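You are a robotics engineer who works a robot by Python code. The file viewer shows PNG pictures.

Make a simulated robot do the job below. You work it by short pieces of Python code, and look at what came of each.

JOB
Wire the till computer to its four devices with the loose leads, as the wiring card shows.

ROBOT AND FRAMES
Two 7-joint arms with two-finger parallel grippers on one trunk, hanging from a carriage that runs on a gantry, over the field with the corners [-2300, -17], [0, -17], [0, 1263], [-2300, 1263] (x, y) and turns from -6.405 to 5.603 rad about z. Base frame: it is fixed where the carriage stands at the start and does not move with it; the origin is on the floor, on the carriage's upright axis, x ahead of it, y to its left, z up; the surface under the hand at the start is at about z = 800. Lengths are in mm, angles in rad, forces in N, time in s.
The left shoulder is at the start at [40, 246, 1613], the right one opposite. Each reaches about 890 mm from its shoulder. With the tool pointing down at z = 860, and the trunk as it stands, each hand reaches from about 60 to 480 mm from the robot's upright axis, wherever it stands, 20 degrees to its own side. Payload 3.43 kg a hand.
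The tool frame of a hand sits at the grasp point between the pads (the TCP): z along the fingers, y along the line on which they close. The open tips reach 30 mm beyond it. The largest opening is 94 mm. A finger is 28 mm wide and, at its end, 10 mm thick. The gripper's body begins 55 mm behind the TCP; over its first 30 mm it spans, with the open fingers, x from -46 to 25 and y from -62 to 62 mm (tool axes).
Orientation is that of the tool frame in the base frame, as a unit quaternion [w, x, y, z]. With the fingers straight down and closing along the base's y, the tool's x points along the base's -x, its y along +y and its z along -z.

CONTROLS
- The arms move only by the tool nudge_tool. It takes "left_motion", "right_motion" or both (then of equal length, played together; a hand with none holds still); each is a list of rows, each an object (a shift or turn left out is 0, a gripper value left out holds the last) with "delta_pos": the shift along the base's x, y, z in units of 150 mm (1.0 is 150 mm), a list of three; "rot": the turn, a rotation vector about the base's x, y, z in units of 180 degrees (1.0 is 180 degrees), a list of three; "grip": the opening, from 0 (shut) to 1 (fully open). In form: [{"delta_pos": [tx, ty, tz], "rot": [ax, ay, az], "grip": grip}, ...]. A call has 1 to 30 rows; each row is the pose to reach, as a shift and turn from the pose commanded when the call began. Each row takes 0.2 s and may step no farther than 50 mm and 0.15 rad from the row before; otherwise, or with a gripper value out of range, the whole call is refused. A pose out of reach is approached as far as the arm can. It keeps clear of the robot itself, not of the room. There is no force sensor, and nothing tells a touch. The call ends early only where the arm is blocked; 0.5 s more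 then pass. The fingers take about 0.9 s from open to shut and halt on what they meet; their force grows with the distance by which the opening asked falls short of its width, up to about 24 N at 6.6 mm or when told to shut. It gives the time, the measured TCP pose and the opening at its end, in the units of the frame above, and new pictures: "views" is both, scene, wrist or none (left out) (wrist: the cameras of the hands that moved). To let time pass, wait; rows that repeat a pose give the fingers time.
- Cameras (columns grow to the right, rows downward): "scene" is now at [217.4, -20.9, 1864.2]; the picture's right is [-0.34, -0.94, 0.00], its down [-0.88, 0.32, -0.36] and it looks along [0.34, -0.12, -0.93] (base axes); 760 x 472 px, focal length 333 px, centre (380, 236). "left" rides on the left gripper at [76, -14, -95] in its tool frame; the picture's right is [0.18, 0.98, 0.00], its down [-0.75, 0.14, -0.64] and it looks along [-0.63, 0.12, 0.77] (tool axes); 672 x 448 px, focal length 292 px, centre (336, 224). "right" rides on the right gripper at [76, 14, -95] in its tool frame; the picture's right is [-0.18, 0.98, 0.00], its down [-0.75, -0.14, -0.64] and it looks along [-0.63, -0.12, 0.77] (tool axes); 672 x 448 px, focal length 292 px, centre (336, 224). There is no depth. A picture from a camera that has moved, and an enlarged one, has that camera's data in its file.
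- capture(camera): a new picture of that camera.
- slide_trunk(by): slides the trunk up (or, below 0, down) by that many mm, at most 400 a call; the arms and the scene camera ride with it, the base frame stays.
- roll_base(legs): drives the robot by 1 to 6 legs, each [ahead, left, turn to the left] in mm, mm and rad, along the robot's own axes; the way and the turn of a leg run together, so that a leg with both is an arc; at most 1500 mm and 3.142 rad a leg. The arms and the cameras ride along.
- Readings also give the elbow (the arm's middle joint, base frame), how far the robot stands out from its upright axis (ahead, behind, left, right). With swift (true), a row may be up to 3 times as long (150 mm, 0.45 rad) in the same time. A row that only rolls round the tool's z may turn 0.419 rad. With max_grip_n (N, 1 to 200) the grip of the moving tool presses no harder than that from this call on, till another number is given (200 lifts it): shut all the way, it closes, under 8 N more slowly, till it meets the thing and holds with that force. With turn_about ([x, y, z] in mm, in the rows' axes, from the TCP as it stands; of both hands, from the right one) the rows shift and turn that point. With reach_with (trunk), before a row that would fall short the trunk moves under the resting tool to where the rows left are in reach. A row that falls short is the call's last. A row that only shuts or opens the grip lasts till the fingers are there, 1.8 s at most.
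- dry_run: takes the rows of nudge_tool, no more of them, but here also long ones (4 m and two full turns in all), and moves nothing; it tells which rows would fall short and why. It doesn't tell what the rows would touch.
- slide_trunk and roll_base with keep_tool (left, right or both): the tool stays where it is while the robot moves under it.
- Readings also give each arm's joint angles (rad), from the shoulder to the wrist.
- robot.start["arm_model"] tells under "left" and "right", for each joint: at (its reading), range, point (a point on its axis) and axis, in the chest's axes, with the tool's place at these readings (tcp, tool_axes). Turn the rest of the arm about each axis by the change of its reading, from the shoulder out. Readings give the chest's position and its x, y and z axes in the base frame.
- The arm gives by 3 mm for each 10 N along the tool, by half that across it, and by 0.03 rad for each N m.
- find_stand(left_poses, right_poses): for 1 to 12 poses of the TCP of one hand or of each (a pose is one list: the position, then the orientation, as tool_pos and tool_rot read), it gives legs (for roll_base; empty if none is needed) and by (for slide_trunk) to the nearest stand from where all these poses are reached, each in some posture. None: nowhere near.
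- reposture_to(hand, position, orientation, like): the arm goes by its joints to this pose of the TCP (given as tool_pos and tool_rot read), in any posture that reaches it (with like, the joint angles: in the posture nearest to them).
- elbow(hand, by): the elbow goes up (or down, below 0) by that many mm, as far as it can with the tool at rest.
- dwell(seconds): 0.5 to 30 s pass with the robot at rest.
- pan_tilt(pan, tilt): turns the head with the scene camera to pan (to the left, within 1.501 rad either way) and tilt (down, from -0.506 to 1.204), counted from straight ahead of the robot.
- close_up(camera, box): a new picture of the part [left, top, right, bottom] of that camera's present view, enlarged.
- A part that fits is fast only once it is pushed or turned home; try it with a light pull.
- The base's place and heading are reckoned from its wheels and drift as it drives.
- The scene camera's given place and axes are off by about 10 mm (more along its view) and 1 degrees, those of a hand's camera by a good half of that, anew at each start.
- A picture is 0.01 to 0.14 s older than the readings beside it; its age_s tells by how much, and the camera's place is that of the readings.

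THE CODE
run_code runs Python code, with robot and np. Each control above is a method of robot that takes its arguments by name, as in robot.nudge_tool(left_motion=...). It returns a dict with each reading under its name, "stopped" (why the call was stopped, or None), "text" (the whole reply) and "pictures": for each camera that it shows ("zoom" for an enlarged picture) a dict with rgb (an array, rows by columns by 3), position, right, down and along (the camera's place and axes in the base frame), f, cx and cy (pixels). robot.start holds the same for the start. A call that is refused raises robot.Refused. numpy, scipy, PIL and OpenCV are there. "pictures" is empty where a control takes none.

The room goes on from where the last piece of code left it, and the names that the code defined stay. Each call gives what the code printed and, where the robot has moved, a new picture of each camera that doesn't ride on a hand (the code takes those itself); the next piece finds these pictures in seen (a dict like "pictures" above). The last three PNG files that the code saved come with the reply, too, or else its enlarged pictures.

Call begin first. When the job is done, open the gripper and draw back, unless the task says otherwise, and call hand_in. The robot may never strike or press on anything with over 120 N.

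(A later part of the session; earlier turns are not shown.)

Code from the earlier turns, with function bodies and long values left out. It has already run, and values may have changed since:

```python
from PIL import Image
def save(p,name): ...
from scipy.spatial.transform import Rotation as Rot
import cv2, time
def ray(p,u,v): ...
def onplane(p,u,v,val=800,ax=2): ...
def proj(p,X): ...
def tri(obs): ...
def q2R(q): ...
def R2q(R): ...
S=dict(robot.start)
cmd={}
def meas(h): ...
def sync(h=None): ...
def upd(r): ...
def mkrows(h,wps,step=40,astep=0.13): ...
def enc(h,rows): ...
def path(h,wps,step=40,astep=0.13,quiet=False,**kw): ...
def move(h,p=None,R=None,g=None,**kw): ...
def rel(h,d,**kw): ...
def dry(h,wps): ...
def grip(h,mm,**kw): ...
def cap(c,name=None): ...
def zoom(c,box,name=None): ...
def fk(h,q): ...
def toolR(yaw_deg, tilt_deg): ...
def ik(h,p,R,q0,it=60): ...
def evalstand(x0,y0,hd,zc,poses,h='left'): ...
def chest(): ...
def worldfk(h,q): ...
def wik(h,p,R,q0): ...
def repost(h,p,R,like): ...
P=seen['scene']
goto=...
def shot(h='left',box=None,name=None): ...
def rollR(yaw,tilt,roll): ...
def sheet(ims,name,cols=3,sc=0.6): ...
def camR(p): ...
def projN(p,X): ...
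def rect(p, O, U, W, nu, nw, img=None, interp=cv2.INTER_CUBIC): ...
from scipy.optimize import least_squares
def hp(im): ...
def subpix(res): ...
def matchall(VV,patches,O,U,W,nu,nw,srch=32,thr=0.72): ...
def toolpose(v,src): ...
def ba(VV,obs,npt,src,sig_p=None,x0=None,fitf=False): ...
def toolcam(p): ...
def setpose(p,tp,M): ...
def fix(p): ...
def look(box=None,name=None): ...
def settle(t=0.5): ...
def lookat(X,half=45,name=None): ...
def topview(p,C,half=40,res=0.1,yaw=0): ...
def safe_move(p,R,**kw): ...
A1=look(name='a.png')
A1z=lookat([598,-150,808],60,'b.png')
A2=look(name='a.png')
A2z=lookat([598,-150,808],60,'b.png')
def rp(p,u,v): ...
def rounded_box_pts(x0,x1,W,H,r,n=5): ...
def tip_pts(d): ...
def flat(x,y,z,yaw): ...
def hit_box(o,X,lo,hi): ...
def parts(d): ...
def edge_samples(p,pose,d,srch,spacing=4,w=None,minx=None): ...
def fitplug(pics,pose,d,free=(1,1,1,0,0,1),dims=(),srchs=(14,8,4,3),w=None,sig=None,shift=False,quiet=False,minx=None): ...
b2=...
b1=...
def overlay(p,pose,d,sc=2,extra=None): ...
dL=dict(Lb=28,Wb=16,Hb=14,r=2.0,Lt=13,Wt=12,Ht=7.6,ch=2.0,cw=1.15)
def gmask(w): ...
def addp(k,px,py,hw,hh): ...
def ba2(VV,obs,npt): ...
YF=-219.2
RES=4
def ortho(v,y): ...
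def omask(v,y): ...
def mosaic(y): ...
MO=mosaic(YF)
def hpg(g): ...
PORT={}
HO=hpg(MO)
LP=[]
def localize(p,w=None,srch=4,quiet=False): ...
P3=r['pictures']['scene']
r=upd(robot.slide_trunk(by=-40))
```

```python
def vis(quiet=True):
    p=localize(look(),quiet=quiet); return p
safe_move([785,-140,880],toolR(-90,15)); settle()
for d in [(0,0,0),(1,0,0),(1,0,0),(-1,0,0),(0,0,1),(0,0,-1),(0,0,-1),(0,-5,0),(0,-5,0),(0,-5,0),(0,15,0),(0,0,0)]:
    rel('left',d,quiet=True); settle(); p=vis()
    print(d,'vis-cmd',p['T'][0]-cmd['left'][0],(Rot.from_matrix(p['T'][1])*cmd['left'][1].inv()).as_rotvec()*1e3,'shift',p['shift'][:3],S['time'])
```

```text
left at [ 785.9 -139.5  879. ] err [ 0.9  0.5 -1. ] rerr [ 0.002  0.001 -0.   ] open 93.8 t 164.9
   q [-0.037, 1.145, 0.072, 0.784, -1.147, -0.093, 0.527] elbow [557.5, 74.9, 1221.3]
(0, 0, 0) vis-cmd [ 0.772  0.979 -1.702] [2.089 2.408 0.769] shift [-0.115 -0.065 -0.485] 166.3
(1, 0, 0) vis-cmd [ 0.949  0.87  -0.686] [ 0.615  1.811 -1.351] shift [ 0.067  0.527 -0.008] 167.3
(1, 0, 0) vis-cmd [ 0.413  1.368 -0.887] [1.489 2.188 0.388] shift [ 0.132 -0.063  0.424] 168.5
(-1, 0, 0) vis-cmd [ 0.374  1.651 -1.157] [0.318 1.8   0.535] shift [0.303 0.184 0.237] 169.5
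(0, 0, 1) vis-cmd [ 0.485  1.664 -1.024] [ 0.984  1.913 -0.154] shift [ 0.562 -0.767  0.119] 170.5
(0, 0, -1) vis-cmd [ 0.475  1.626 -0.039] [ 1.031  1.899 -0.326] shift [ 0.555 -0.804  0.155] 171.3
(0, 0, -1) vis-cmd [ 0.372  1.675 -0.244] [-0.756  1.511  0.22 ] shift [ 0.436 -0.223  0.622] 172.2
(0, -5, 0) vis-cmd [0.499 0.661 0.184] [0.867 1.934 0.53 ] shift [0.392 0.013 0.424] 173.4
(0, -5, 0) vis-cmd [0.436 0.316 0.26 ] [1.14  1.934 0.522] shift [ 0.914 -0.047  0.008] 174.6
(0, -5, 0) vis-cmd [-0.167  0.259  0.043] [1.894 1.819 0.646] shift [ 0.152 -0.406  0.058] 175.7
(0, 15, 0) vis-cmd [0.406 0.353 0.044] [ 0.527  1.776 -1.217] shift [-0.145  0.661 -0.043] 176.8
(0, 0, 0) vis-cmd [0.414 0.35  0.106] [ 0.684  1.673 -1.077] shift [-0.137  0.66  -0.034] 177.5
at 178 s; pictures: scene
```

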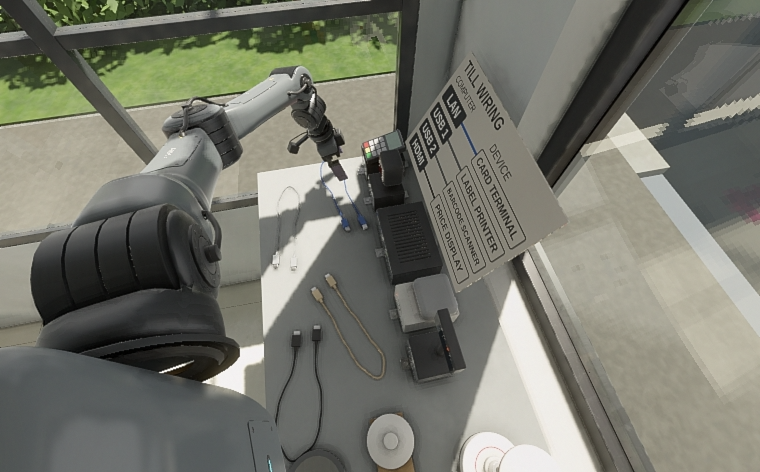

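```python
TILT=15; ZT=802.3
def yawof(pose): return float(np.degrees(np.arctan2(pose[1][1,0],pose[1][0,0])))
def grasp_pose(pose,d,tilt=TILT,clear=1.5,back=2.0):
    t=np.radians(tilt); y=yawof(pose); a=-back-14*np.cos(t)-30*np.sin(t)
    p=pose[0]+a*np.array([np.cos(np.radians(y)),np.sin(np.radians(y)),0]); p[2]=ZT+clear+14*np.sin(t)+30*np.cos(t)
    return p,toolR(y,tilt)
def refit(pose,d,name='a.png',half=36,free=(1,1,1,0,0,1),sig=None,srchs=(16,10,6,3)):
    z=lookat(pose[0]-pose[1][:,0]*10,half)
    ps,_=fitplug([z],pose,d,free=free,w=S['left_opening'],sig=sig,srchs=srchs)
    if name: Image.fromarray(overlay(z,ps,d,sc=1.5)).save(name)
    return ps,z
grip('left',30)
gp,gR=grasp_pose(b1,dL); print(gp)
safe_move([720,-100,940],toolR(-125,15))
safe_move(gp+[5,25,70],gR); safe_move(gp+[0,0,35],gR); settle()
b1n,z=refit(b1,dL); look(name='b.png');
```

```text
left open 30.3 None
[ 615.363 -175.976  836.401]
left at [ 720.5 -100.5  941.3] err [ 0.5 -0.5  1.3] rerr [0.003 0.    0.002] open 30.3 t 180.4
   q [-0.759, 1.237, 0.606, 1.255, -1.264, 0.08, 0.251] elbow [563.7, 148.6, 1271.6]
left at [ 620.1 -150.3  906.6] err [-0.263  0.676  0.199] rerr [ 0.004 -0.005  0.002] open 30.3 t 182.1
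   q [-0.344, 1.426, -0.126, 1.463, -1.114, 0.166, -0.099] elbow [577.8, 94.4, 1304.7]
left at [ 616.3 -175.8  872. ] err [0.937 0.176 0.599] rerr [ 0.001 -0.003  0.001] open 30.3 t 182.8
   q [0.005, 1.244, -0.321, 1.29, -1.239, 0.023, -0.218] elbow [567.4, 73.9, 1243.7]
fit n 232 rms 0.52 o [ 591.33  -180.523  807.553] ypr [-168.274    0.      -0.   ] {}
at 183 s; pictures: scene, a.png, b.png
```

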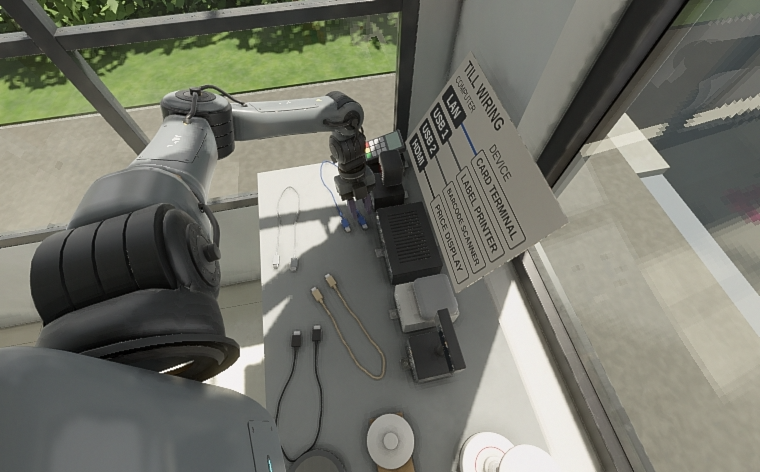

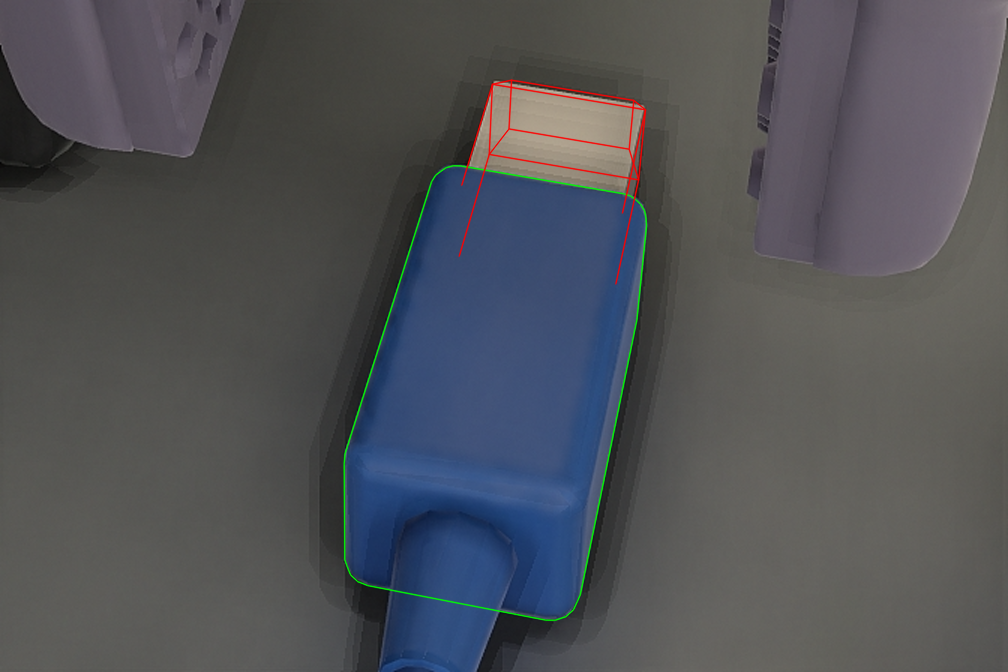

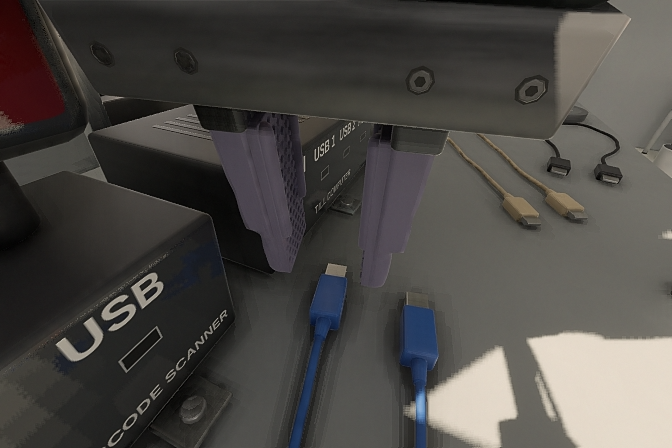

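```python
SIGT=[20,20,0.05,1e-4,1e-4,0.3]
def descend(pose,d,hs=(10,0),clear=1.5):
    for h in hs:
        ps=(np.r_[pose[0][:2],ZT+d['Hb']/2],pose[1]); pose,z=refit(ps,d,sig=SIGT,name=None)
        gp,gR=grasp_pose(pose,d,clear=clear); err=z['T'][0]-cmd['left'][0]
        move('left',gp+[0,0,h]-0.6*err,gR,step=12); settle()
    ps=(np.r_[pose[0][:2],ZT+d['Hb']/2],pose[1]); pose,z=refit(ps,d,sig=SIGT)
    gp,gR=grasp_pose(pose,d,clear=clear); print('tool - wanted',z['T'][0]-gp,(Rot.from_matrix(z['T'][1])*gR.inv()).as_rotvec())
    return pose,z
def inhand(pose,z):
    tp,M=z['T']; return M.T@(pose[0]-tp),M.T@pose[1]
def inworld(H,z):
    tp,M=z['T']; return tp+M@H[0],M@H[1]
b1n,z=descend(b1,dL); H0=inhand(b1n,z); print(H0); look(name='b.png');
```

```text
fit n 200 rms 0.64 o [ 592.948 -180.052  809.288] ypr [-167.796   -0.       0.   ] {} 
left at [ 616.  -175.8  844.7] err [ 0.272 -0.376 -1.215] rerr [ 0.001 -0.003 -0.007] open 30.3 t 184.5
fit n 189 rms 0.61 o [ 593.85  -179.441  809.292] ypr [-167.16    0.      0.  ] {} 
left at [ 617.2 -174.6  835.6] err [ 0.44  -0.366 -1.499] rerr [ 0.001 -0.003 -0.002] open 30.3 t 185.6
fit n 176 rms 0.62 o [ 593.853 -179.805  809.292] ypr [-167.297    0.       0.   ] {} 
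tool - wanted [ 0.183  0.448 -0.316] [ 0.001 -0.003  0.001]
(array([-15.939,   0.389,  31.924]), array([[-0.967, -0.001, -0.255],
       [-0.001,  1.   , -0.001],
       [ 0.255, -0.   , -0.967]]))
at 186 s; pictures: scene, a.png, b.png
```

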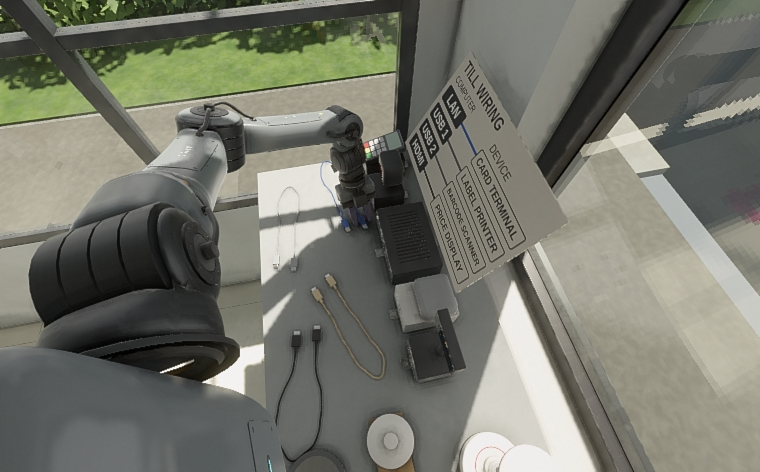

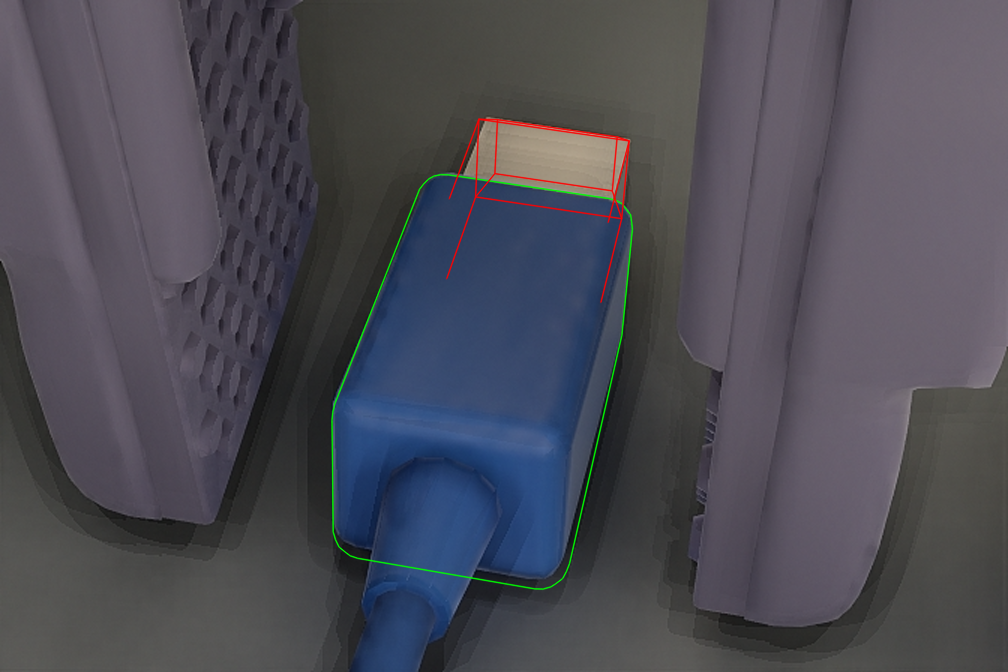

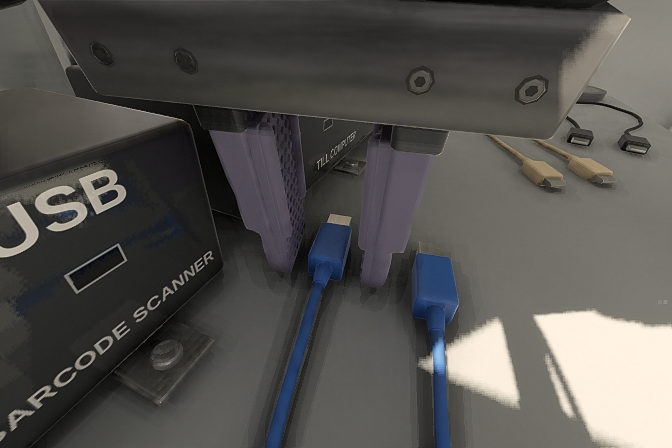

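```python
def locz(full,zm,w):
    f=localize(full,w=w); return setpose(zm,*f['T'])
Z1=locz(A1,A1z,94); Z2=locz(A2,A2z,94); F3=look(); Z3=locz(F3,z,30)
ALLD=('Lb','Wb','Hb','r','Lt','Wt','Ht','ch','cw')
ps,dd=fitplug([Z1,Z2,Z3],b1,dL,dims=ALLD,srchs=(8,5,3,2),w=None)
ps_,dd_=fitplug([Z1,Z2,Z3],b2,dL,dims=ALLD,srchs=(8,5,3,2)) if False else fitplug([Z1,Z2],b2,dL,dims=ALLD,srchs=(8,5,3,2))
Image.fromarray(overlay(Z3,ps,dd)).save('a.png');Image.fromarray(overlay(Z1,ps,dd)).save('b.png')
```

```text
loc n 12 med px 0.02 shift [-0.147  0.576  0.161] [ 0.302 -0.184 -0.129] sd [0.03  0.034 0.036]
loc n 7 med px 0.01 shift [ 0.742  0.021 -0.588] [ 0.627 -0.065  1.155] sd [0.064 0.095 0.098]
loc n 5 med px 0.01 shift [ 0.382 -0.519  0.114] [1.299 0.186 1.879] sd [0.037 0.06  0.034]
fit n 492 rms 0.32 o [ 592.255 -180.947  807.866] ypr [-168.19    0.      0.  ] {'Lb': np.float64(27.73), 'Wb': np.float64(16.0), 'Hb': np.float64(13.89), 'r': np.float64(1.85), 'Lt': np.float64(12.99), 'Wt': np.float64(11.75), 'Ht': np.float64(8.0), 'ch': np.float64(1.75), 'cw': np.float64(1.3)} 
fit n 324 rms 0.26 o [ 594.133 -131.507  807.935] ypr [-168.22    0.      0.  ] {'Lb': np.float64(28.0), 'Wb': np.float64(16.1), 'Hb': np.float64(13.77), 'r': np.float64(2.05), 'Lt': np.float64(12.99), 'Wt': np.float64(12.03), 'Ht': np.float64(7.13), 'ch': np.float64(1.97), 'cw': np.float64(1.08)}
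at 186 s; pictures: a.png, b.png
```

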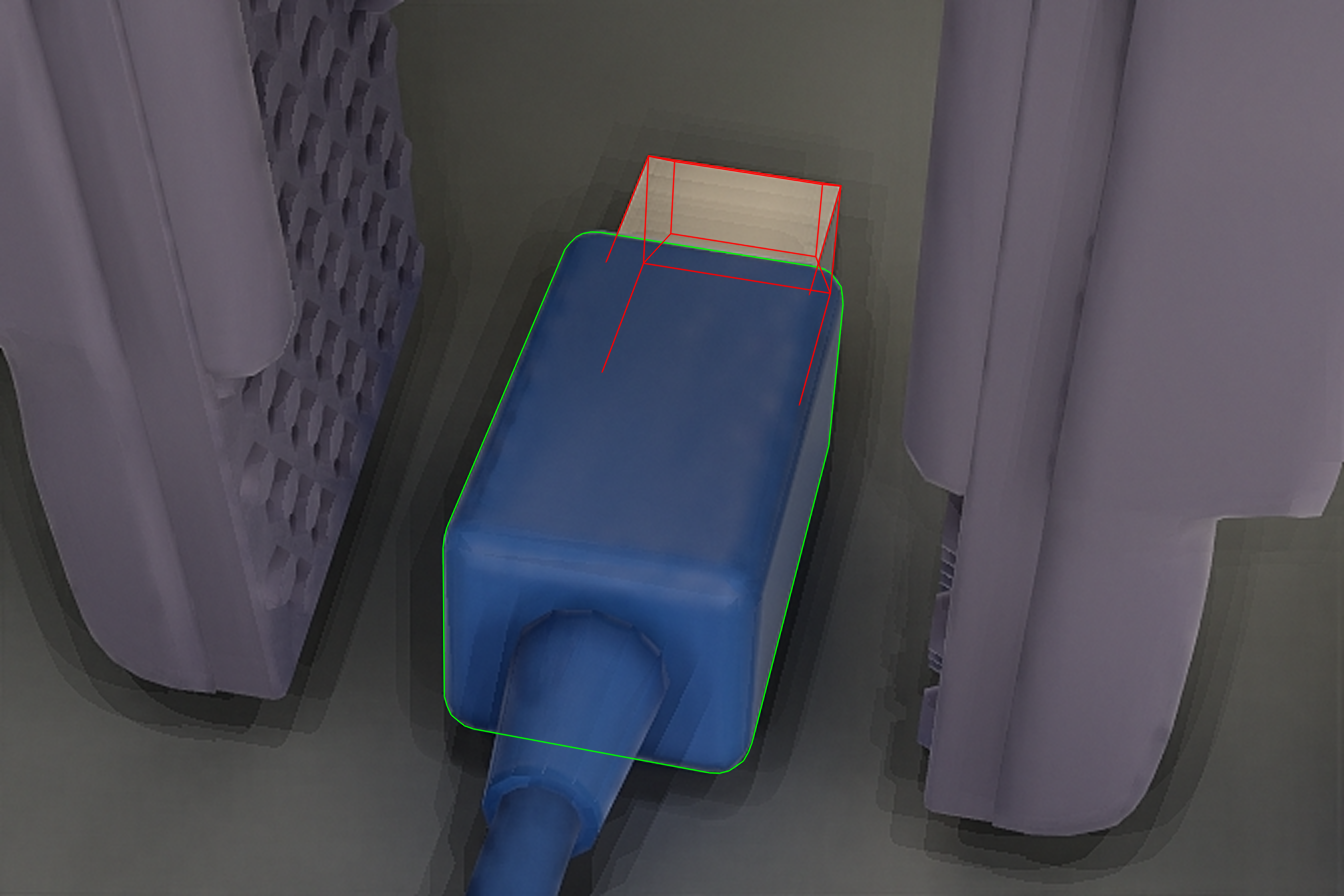

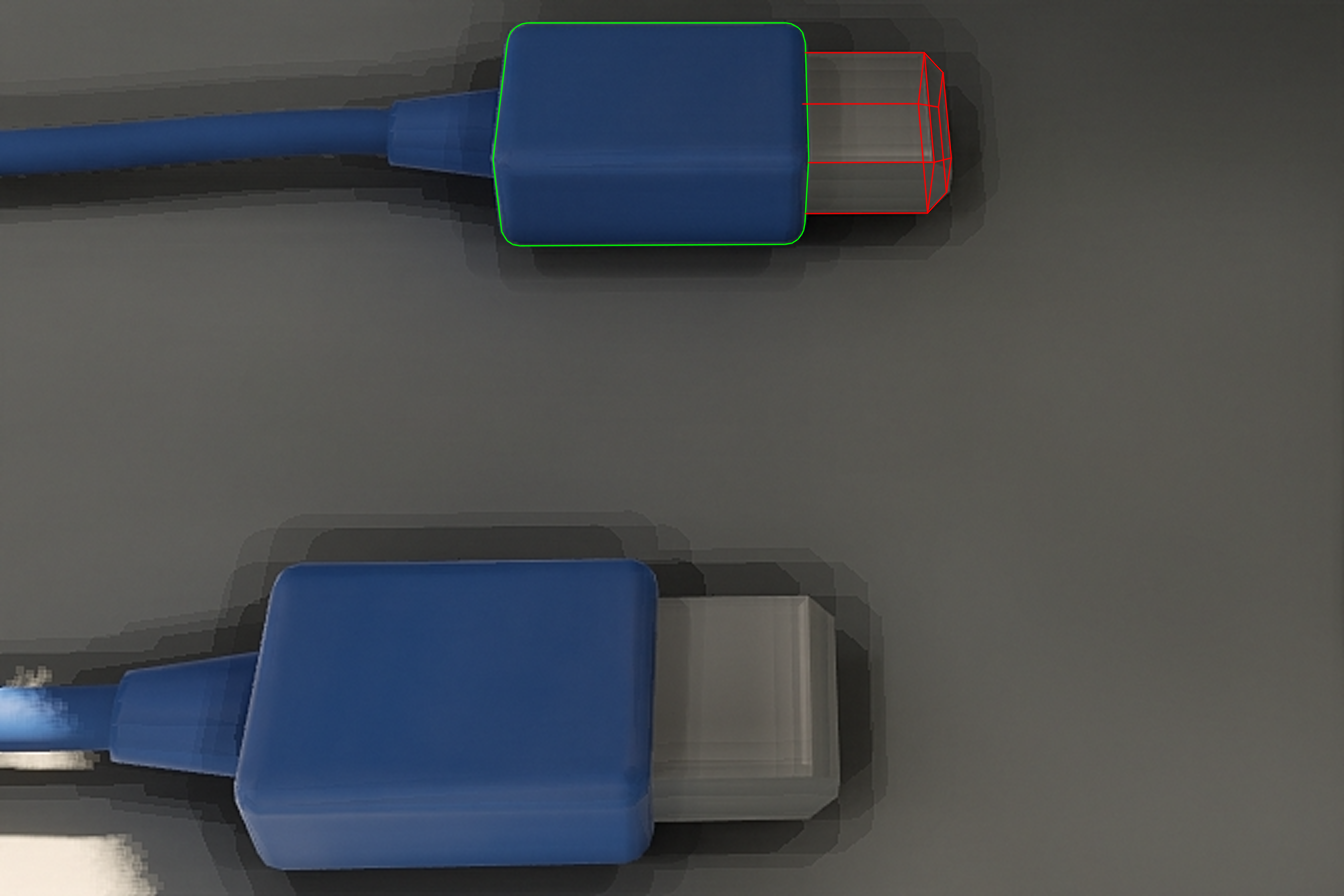

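```python
ZT=800.9; dL=dict(Lb=27.85,Wb=16,Hb=13.95,r=1.9,Lt=13,Wt=11.75,Ht=8.0,ch=1.75,cw=1.3)
b1n,z=descend(ps,dL,hs=(0,)); H0=inhand(b1n,z)
def showH(H): print('in hand',H[0],'ypr vs nominal',Rot.from_matrix(toolR(0,TILT).as_matrix()@H[1]).as_euler('ZYX',degrees=True))
showH(H0)
grip('left',0,max_grip_n=24); settle(1.0); print(S['left_opening'])
def measH(H,d,name='a.png',sig=(1.5,1,1.5,0.02,0.08,0.03),srchs=(10,6,3,2)):
    p=look(); ps=inworld(H,p); z=lookat(ps[0]-ps[1][:,0]*10,33); ps=inworld(H,z)
    ps,_=fitplug([z],ps,d,w=S['left_opening'],sig=sig,srchs=srchs)
    if name: Image.fromarray(overlay(z,ps,d,sc=1.5)).save(name)
    H=inhand(ps,z); showH(H); return H
H0=(H0[0]*[1,0,1],H0[1]); H1=measH(H0,dL)
```

```text
fit n 204 rms 0.34 o [ 591.993 -180.363  807.855] ypr [-168.258    0.       0.   ] {} 
left at [ 614.7 -175.8  835.4] err [-0.098 -0.177 -0.209] rerr [ 0.001 -0.001  0.003] open 30.3 t 186.6
fit n 203 rms 0.49 o [ 590.773 -180.977  807.904] ypr [-168.338   -0.      -0.   ] {} 
tool - wanted [1.283 1.149 0.289] [ 0.003 -0.002  0.004]
in hand [-16.939   0.829  32.818] ypr vs nominal [-0.223 -0.159  0.124]
left open 15.0 None
15.0
fit n 38 rms 0.26 o [ 590.715 -180.362  807.965] ypr [-168.311   -0.21     0.011] {} 
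in hand [-16.934   0.204  32.755] ypr vs nominal [-0.196 -0.369  0.135]
at 189 s; pictures: scene, a.png
```

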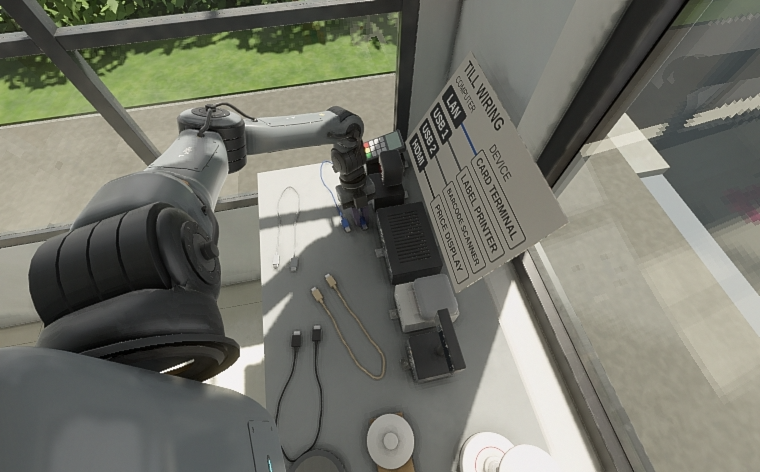

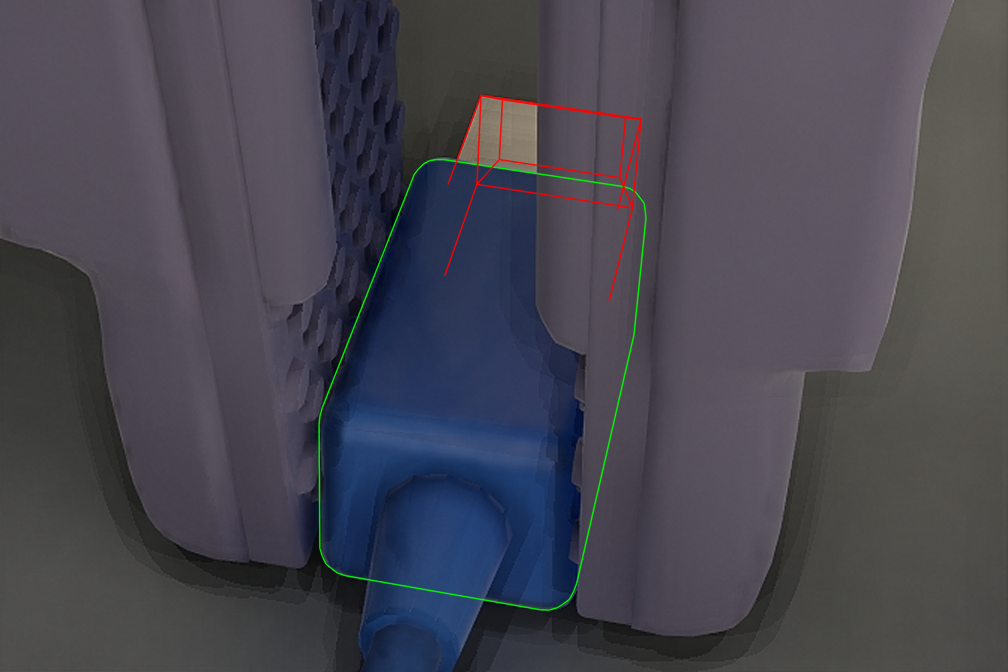

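```python
psf,_=fitplug([z],b1n,dL,w=30.3,srchs=(5,3,2)); H0=inhand(psf,z); showH(H0)
def measH(H,d,name='a.png',sig=(0.7,1,0.7,0.01,0.08,0.02),srchs=(10,6,3,2)):
    p=look(); ps=inworld(H,p); z=lookat(ps[0]-ps[1][:,0]*10,33); ps=inworld(H,z)
    ps,_=fitplug([z],ps,d,w=d['Wb']+0.8,sig=sig,srchs=srchs)
    if name: Image.fromarray(overlay(z,ps,d,sc=1.5)).save(name)
    H=inhand(ps,z); showH(H); return H
H1=measH((H0[0]*[1,0,1],H0[1]),dL)
rel('left',[0,4,25],step=10); rel('left',[5,30,45],step=20); settle(); H2=measH(H1,dL); look(name='b.png');
```

```text
fit n 204 rms 0.26 o [ 591.468 -180.741  808.445] ypr [-168.197   -0.      -0.   ] {} 
in hand [-16.373   0.739  32.109] ypr vs nominal [-0.082 -0.159  0.124]
fit n 105 rms 0.40 o [ 591.105 -180.157  808.28 ] ypr [-168.017   -0.008   -0.02 ] {} 
in hand [-16.605   0.083  32.343] ypr vs nominal [ 0.098 -0.167  0.103]
left at [ 614.3 -170.7  862. ] err [-0.498  0.923  1.391] rerr [ 0.001 -0.001  0.003] open 15.0 t 189.9
left at [ 621.7 -141.1  903.5] err [ 1.902  0.523 -2.109] rerr [ 0.001 -0.001  0.003] open 15.0 t 191.7
fit n 101 rms 0.35 o [ 597.739 -145.261  876.924] ypr [-168.035   -0.191   -0.032] {} 
in hand [-16.693   0.125  32.463] ypr vs nominal [ 0.065 -0.318  0.005]
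at 192 s; pictures: scene, a.png, b.png
```

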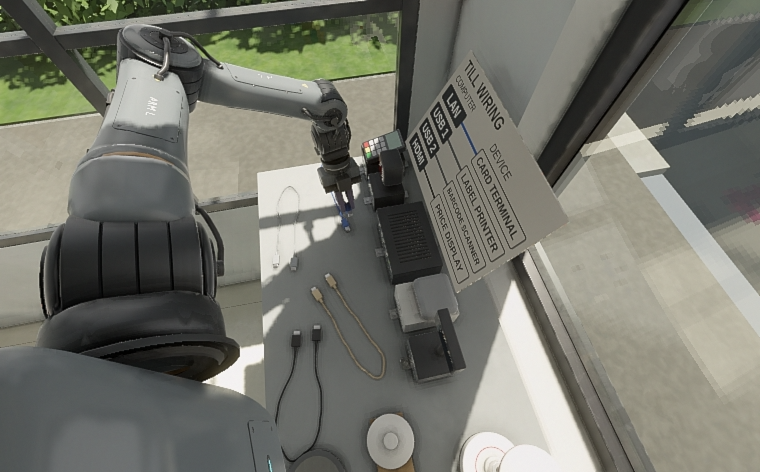

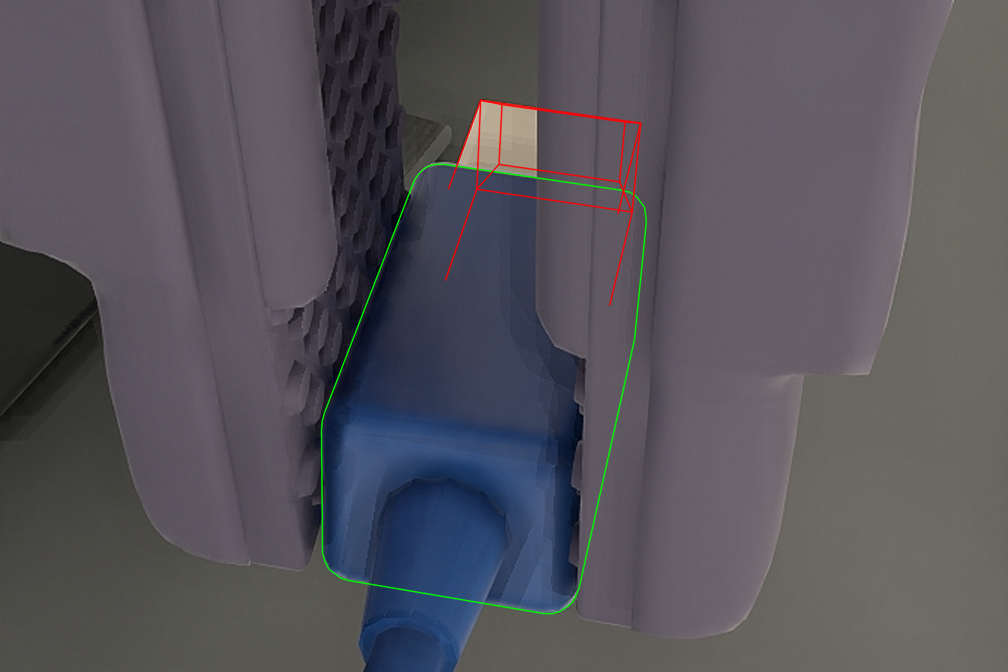

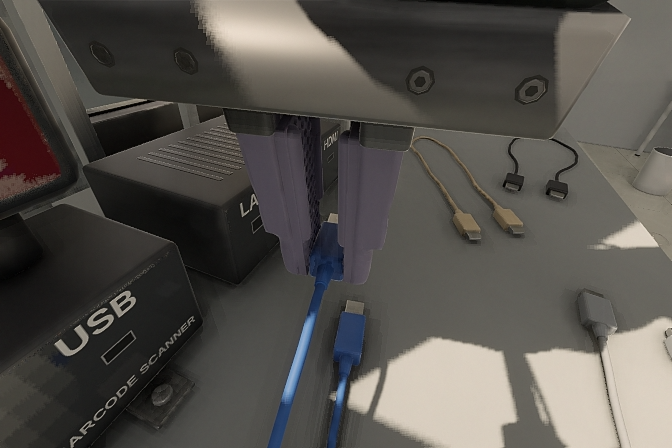

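```python
def scene(box=(230,130,470,330),name='c.png'): return zoom('scene',box,name)
safe_move([640,-70,990],toolR(-135,TILT),step=25,astep=0.1); settle(); scene(name='a.png')
safe_move([700,-30,1000],toolR(-90,TILT),step=25,astep=0.1); settle(); scene(name='b.png');
```

```text
left at [641.9 -66.5 989.5] err [ 1.9  3.5 -0.5] rerr [-0.001  0.001 -0.003] open 15.0 t 193.9
   q [-0.003, 2.058, -1.127, 1.834, -0.204, 0.433, 0.806] elbow [558.8, 86.6, 1491.7]
left at [ 699.6  -29.5 1000.3] err [-0.4  0.5  0.3] rerr [-0.001 -0.002 -0.005] open 15.0 t 196.8
   q [0.208, 2.075, -1.384, 1.787, -0.113, 0.33, 1.47] elbow [552.1, 120.9, 1499.5]
at 197 s; pictures: scene, a.png, b.png
```

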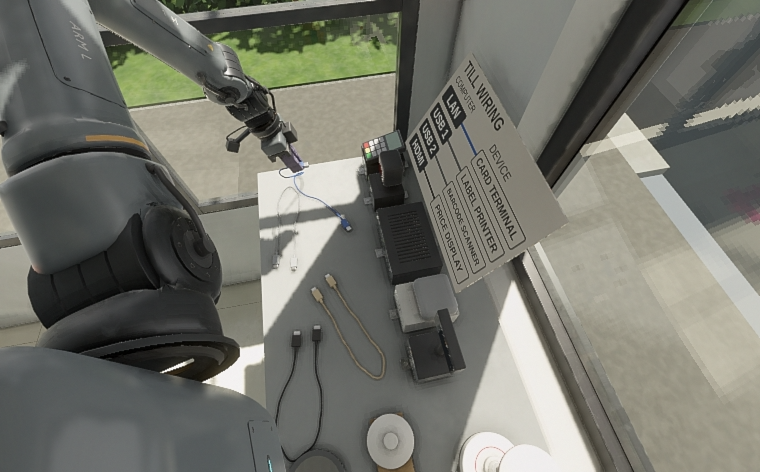

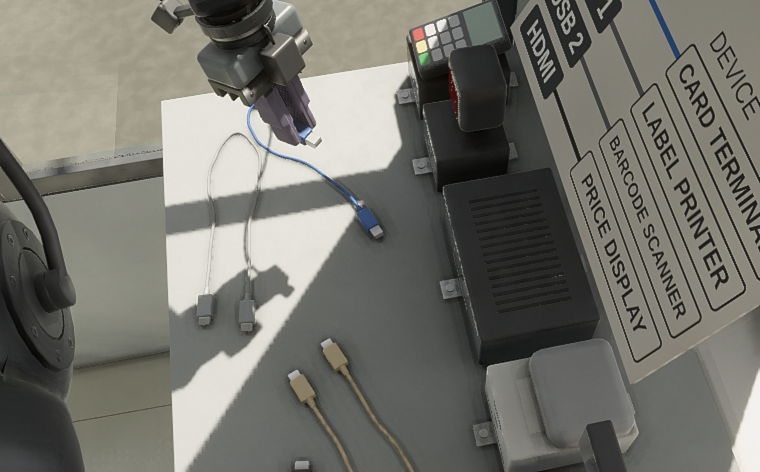

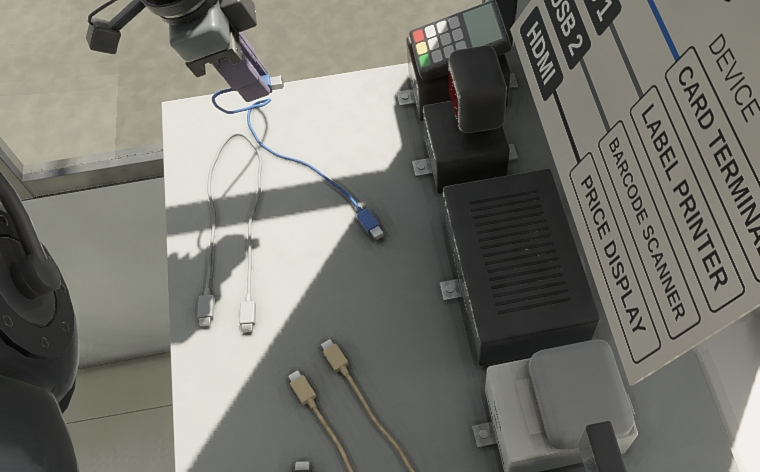

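```python
MT=Rot.from_euler('z',-90,degrees=True).as_matrix()
def tool_for(port,H,d,gap,off=(0,0)):
    o=PORT[port]+[off[0],d['Lt']+gap,off[1]]; M=MT@H[1].T
    return o-M@H[0],Rot.from_matrix(M)
def tipstate(port,H,d,p):
    o,M=inworld(H,p); t=o+M[:,0]*d['Lt']-PORT[port]
    return t,Rot.from_matrix(MT.T@M).as_euler('ZYX',degrees=True)
def align(port,H,d,gap,n=4,tol=0.3,off=(0,0)):
    for i in range(n+1):
        p=vis(); t,a=tipstate(port,H,d,p); print(' tip x,gap,z',t,'ypr',a,'loc' if 'shift' in p else 'NOLOC')
        if i==n or (abs(t[0]-off[0])<tol and abs(t[2]-off[1])<tol and abs(t[1]-gap)<1.0 and abs(a).max()<0.5): break
        tp,R=tool_for(port,H,d,gap,off); dR=R*Rot.from_matrix(p['T'][1]).inv()
        if dR.magnitude()<0.004: dR=Rot.identity(); dp=np.array([off[0],gap,off[1]])-t
        else: dp=tp-p['T'][0]
        move('left',cmd['left'][0]+dp,dR*cmd['left'][1],step=8,quiet=True); settle()
    return p
def portview(port,H,d,name='a.png'):
    f=vis(); ps=inworld(H,f); z=setpose(lookat(ps[0]-ps[1][:,0]*2,40),*f['T'])
    w,h=d['Wt']/2+1.2,d['Ht']/2+1.2
    Image.fromarray(overlay(z,ps,d,sc=1.5,extra=[PORT[port]+np.array([[-w,0.3,-h],[w,0.3,-h],[w,0.3,h],[-w,0.3,h]])])).save(name)
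H=H2
tp,R=tool_for('tLAN',H,dL,20); print(tp)
safe_move([770,-60,930],R,step=25); safe_move(tp+[0,25,10],R,step=25); safe_move(tp,R,step=15); settle()
H=measH(H,dL); align('tLAN',H,dL,20); portview('tLAN',H,dL,'b.png'); scene();
```

```text
[ 794.231 -161.825  868.086]
left at [772.2 -58.6 929.9] err [ 2.2  1.4 -0.1] rerr [0.004 0.003 0.002] open 15.0 t 198.7
   q [0.15, 1.765, -1.232, 1.353, -0.255, 0.445, 1.382] elbow [582.2, 99.3, 1400.6]
left at [ 794.  -136.   876.1] err [-0.231  0.825 -1.986] rerr [0.001 0.    0.005] open 15.0 t 200.0
   q [0.332, 1.4, -0.977, 0.918, -0.728, 0.375, 1.014] elbow [583.4, 62.2, 1288.2]
left at [ 795.6 -161.5  867.2] err [ 1.369  0.325 -0.886] rerr [0.004 0.    0.003] open 15.0 t 200.9
   q [0.473, 1.297, -1.009, 0.775, -0.824, 0.339, 0.911] elbow [574.1, 32.6, 1263.9]
fit n 103 rms 0.45 o [ 794.605 -185.194  839.751] ypr [-89.978   0.63    0.13 ] {} 
in hand [-16.465  -0.002  32.352] ypr vs nominal [-0.018  0.152  0.169]
 tip x,gap,z [ 0.625 20.769 -0.976] ypr [0.092 0.639 0.098] loc
 tip x,gap,z [ 0.609 19.902 -0.237] ypr [-0.415  0.171 -0.003] loc
 tip x,gap,z [-0.207 20.451  0.594] ypr [ 0.069 -0.307 -0.103] loc
 tip x,gap,z [-0.51  19.556 -0.78 ] ypr [ 0.118  0.182 -0.023] loc
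 tip x,gap,z [-0.237 20.408  1.291] ypr [0.068 0.197 0.012] loc
at 206 s; pictures: scene, a.png, b.png, c.png
```

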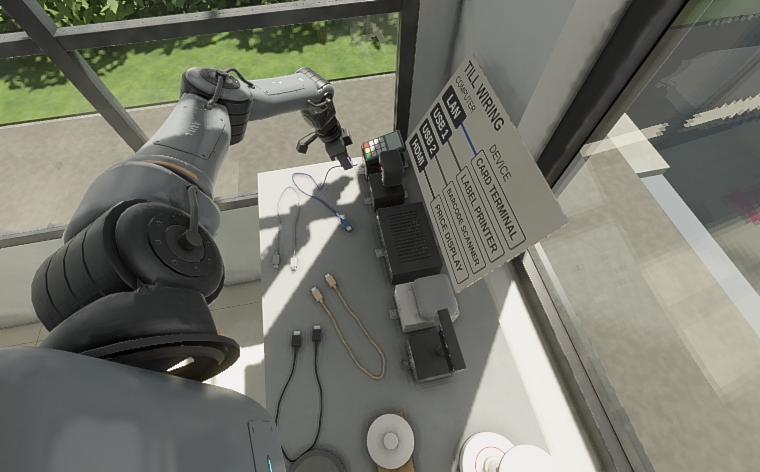

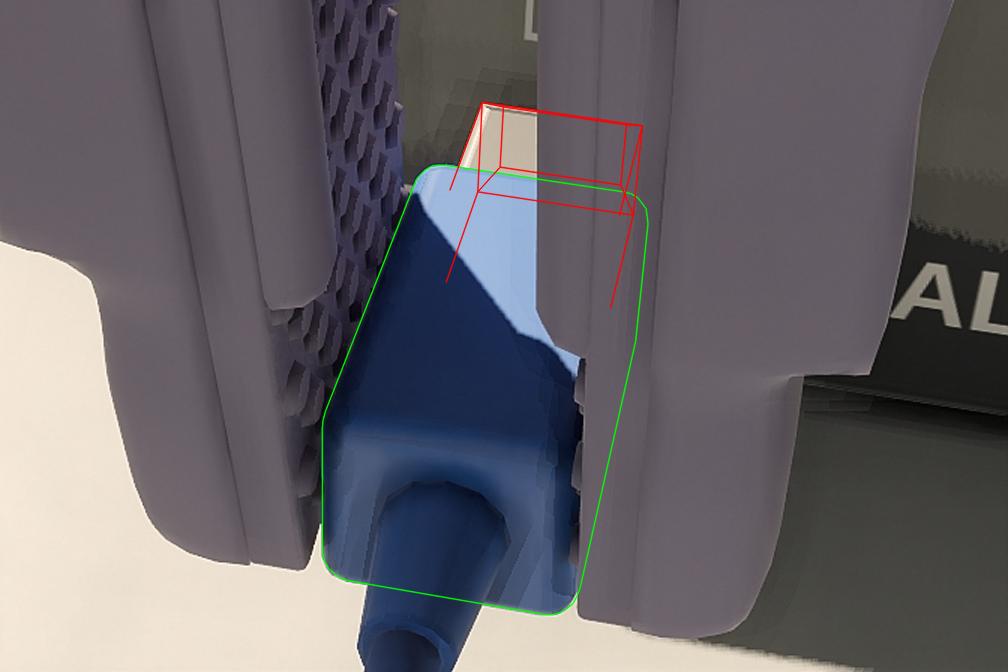

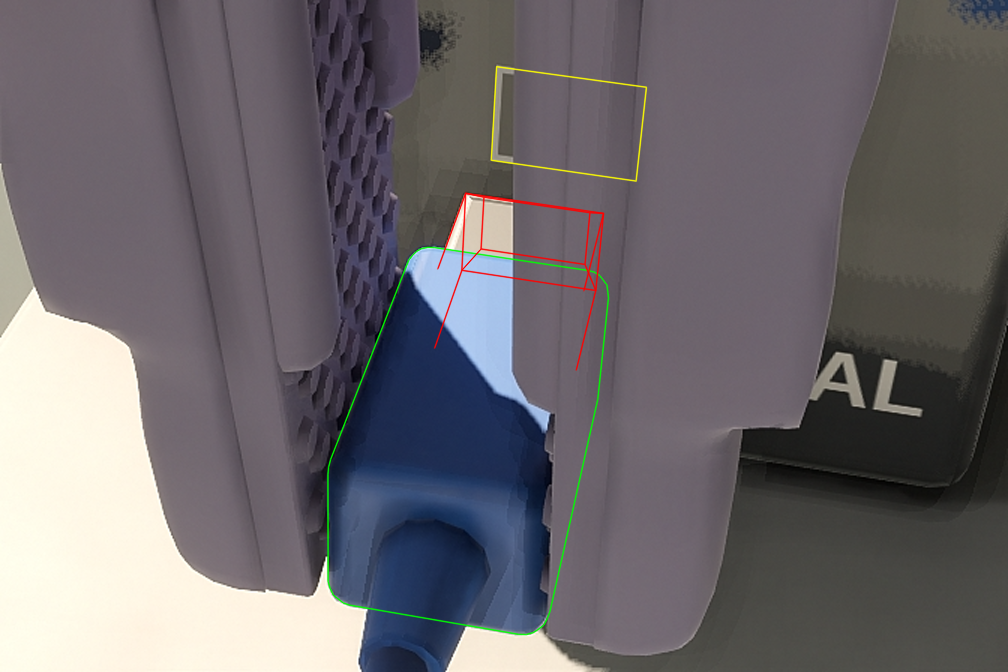

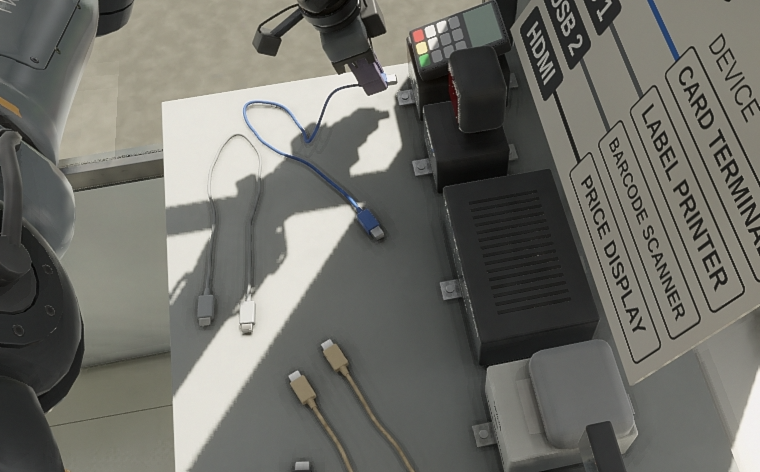

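```python
def align(port,H,d,gap,n=5,tol=0.35,off=(0,0),gain=0.55,quiet=True):
    for i in range(n+1):
        p=vis(quiet); t,a=tipstate(port,H,d,p); print(' tip x,gap,z',t,'ypr',a,'loc' if 'shift' in p else 'NOLOC')
        if i==n or (abs(t[0]-off[0])<tol and abs(t[2]-off[1])<tol and abs(t[1]-gap)<1.0 and abs(a).max()<0.7): break
        dp=np.array([off[0],gap,off[1]])-t
        dp=np.where(abs(dp)>2,dp-np.sign(dp)*2*(1-gain),dp*gain); dR=Rot.identity()
        if abs(a).max()>0.7:
            tp,R=tool_for(port,H,d,gap,off); dR=R*Rot.from_matrix(p['T'][1]).inv(); dp=tp-p['T'][0]
        move('left',cmd['left'][0]+dp,dR*cmd['left'][1],step=4,quiet=True); settle()
    return p
align('tLAN',H,dL,3,quiet=False); portview('tLAN',H,dL,'b.png')
```

```text
loc n 6 med px 0.00 shift [ 0.131 -0.483 -0.289] [0.414 0.355 0.057] sd [0.094 0.205 0.124]
 tip x,gap,z [-0.237 20.413  1.295] ypr [0.069 0.199 0.013] loc
loc n 6 med px 0.01 shift [-0.175 -0.481  0.623] [0.689 0.12  1.093] sd [0.076 0.174 0.099]
 tip x,gap,z [-0.585  3.634 -0.265] ypr [0.103 0.196 0.01 ] loc
loc n 6 med px 0.01 shift [-0.162 -0.456  0.592] [0.707 0.189 1.029] sd [0.076 0.173 0.099]
 tip x,gap,z [-0.627  3.611 -0.3  ] ypr [0.1   0.199 0.006] loc
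loc n 6 med px 0.01 shift [-0.307  0.13   0.445] [ 0.153 -0.209  0.658] sd [0.075 0.173 0.1  ]
 tip x,gap,z [ 0.211  3.275 -0.424] ypr [ 0.078  0.163 -0.007] loc
loc n 6 med px 0.00 shift [-0.162  0.584 -1.197] [0.948 0.457 0.116] sd [0.076 0.173 0.1  ]
 tip x,gap,z [0.273 3.384 0.605] ypr [0.092 0.192 0.011] loc
loc n 6 med px 0.00 shift [-0.21   0.586 -1.204] [1.047 0.437 0.087] sd [0.076 0.173 0.1  ]
 tip x,gap,z [0.167 3.284 0.55 ] ypr [0.09  0.195 0.009] loc
at 211 s; pictures: scene, b.png
```

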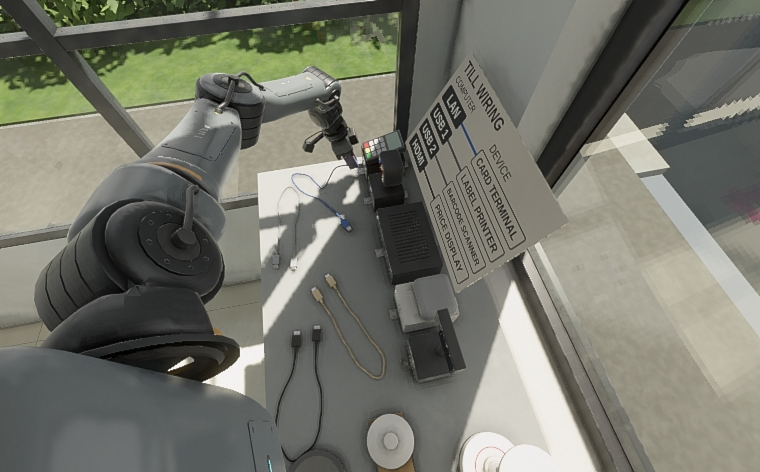

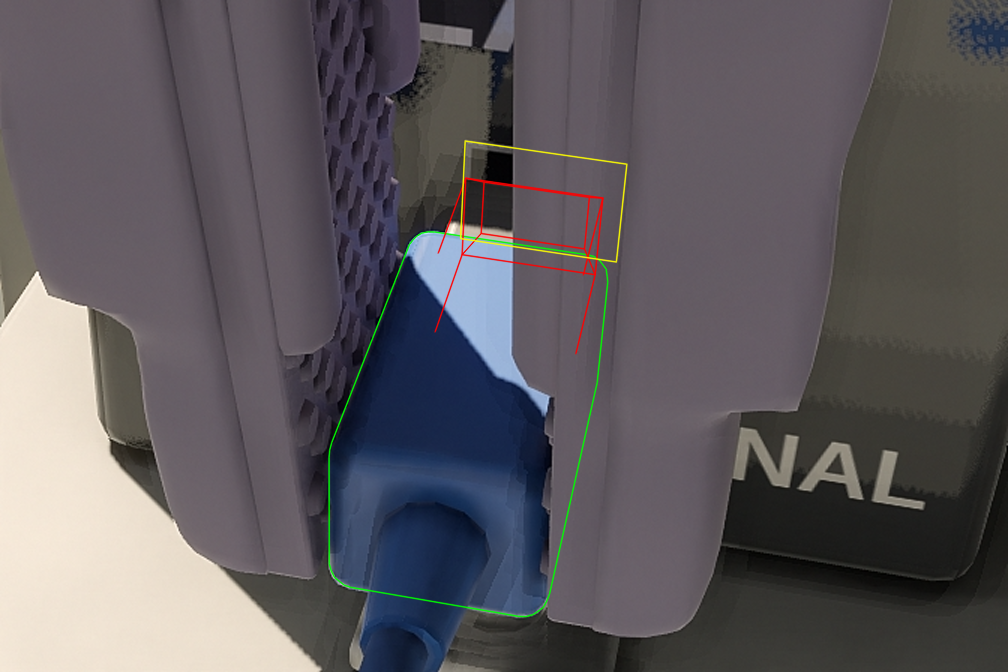

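```python
def push(port,H,d,steps):
    for dy in steps:
        p=vis(); t0,_=tipstate(port,H,d,p)
        rel('left',[-0.4*t0[0] if t0[1]>0 else 0,-dy,-0.6*t0[2] if t0[1]>0 else 0],step=2,quiet=True); settle()
        p=vis(); t,a=tipstate(port,H,d,p); print('push',dy,'tip',t,'ypr',a,'lag',p['T'][0]-cmd['left'][0],S['left_opening'])
        if t0[1]-t[1]<dy-2.0: print('held up'); return False
    return True
push('tLAN',H,dL,[4,3,3,3]); H_=measH(H,dL); portview('tLAN',H_,dL,'b.png')
```

```text
push 4 tip [-0.267 -1.324 -0.026] ypr [ 0.084  0.17  -0.003] lag [ 0.068  0.566 -0.409] 15.0
push 3 tip [-0.482 -2.586 -0.296] ypr [0.112 0.288 0.035] lag [-0.183  2.248 -0.602] 15.0
push 3 tip [ 0.178 -4.294 -0.327] ypr [0.128 0.49  0.048] lag [ 0.461  3.445 -0.502] 15.0
push 3 tip [ 0.121 -7.051 -0.296] ypr [0.151 0.62  0.126] lag [ 0.351  3.625 -0.387] 15.0
fit n 98 rms 0.48 o [ 794.329 -213.081  841.088] ypr [-89.877  -0.384   0.242] {} 
in hand [-16.594   0.027  32.335] ypr vs nominal [ 0.005 -0.812  0.229]
at 216 s; pictures: scene, a.png, b.png
```

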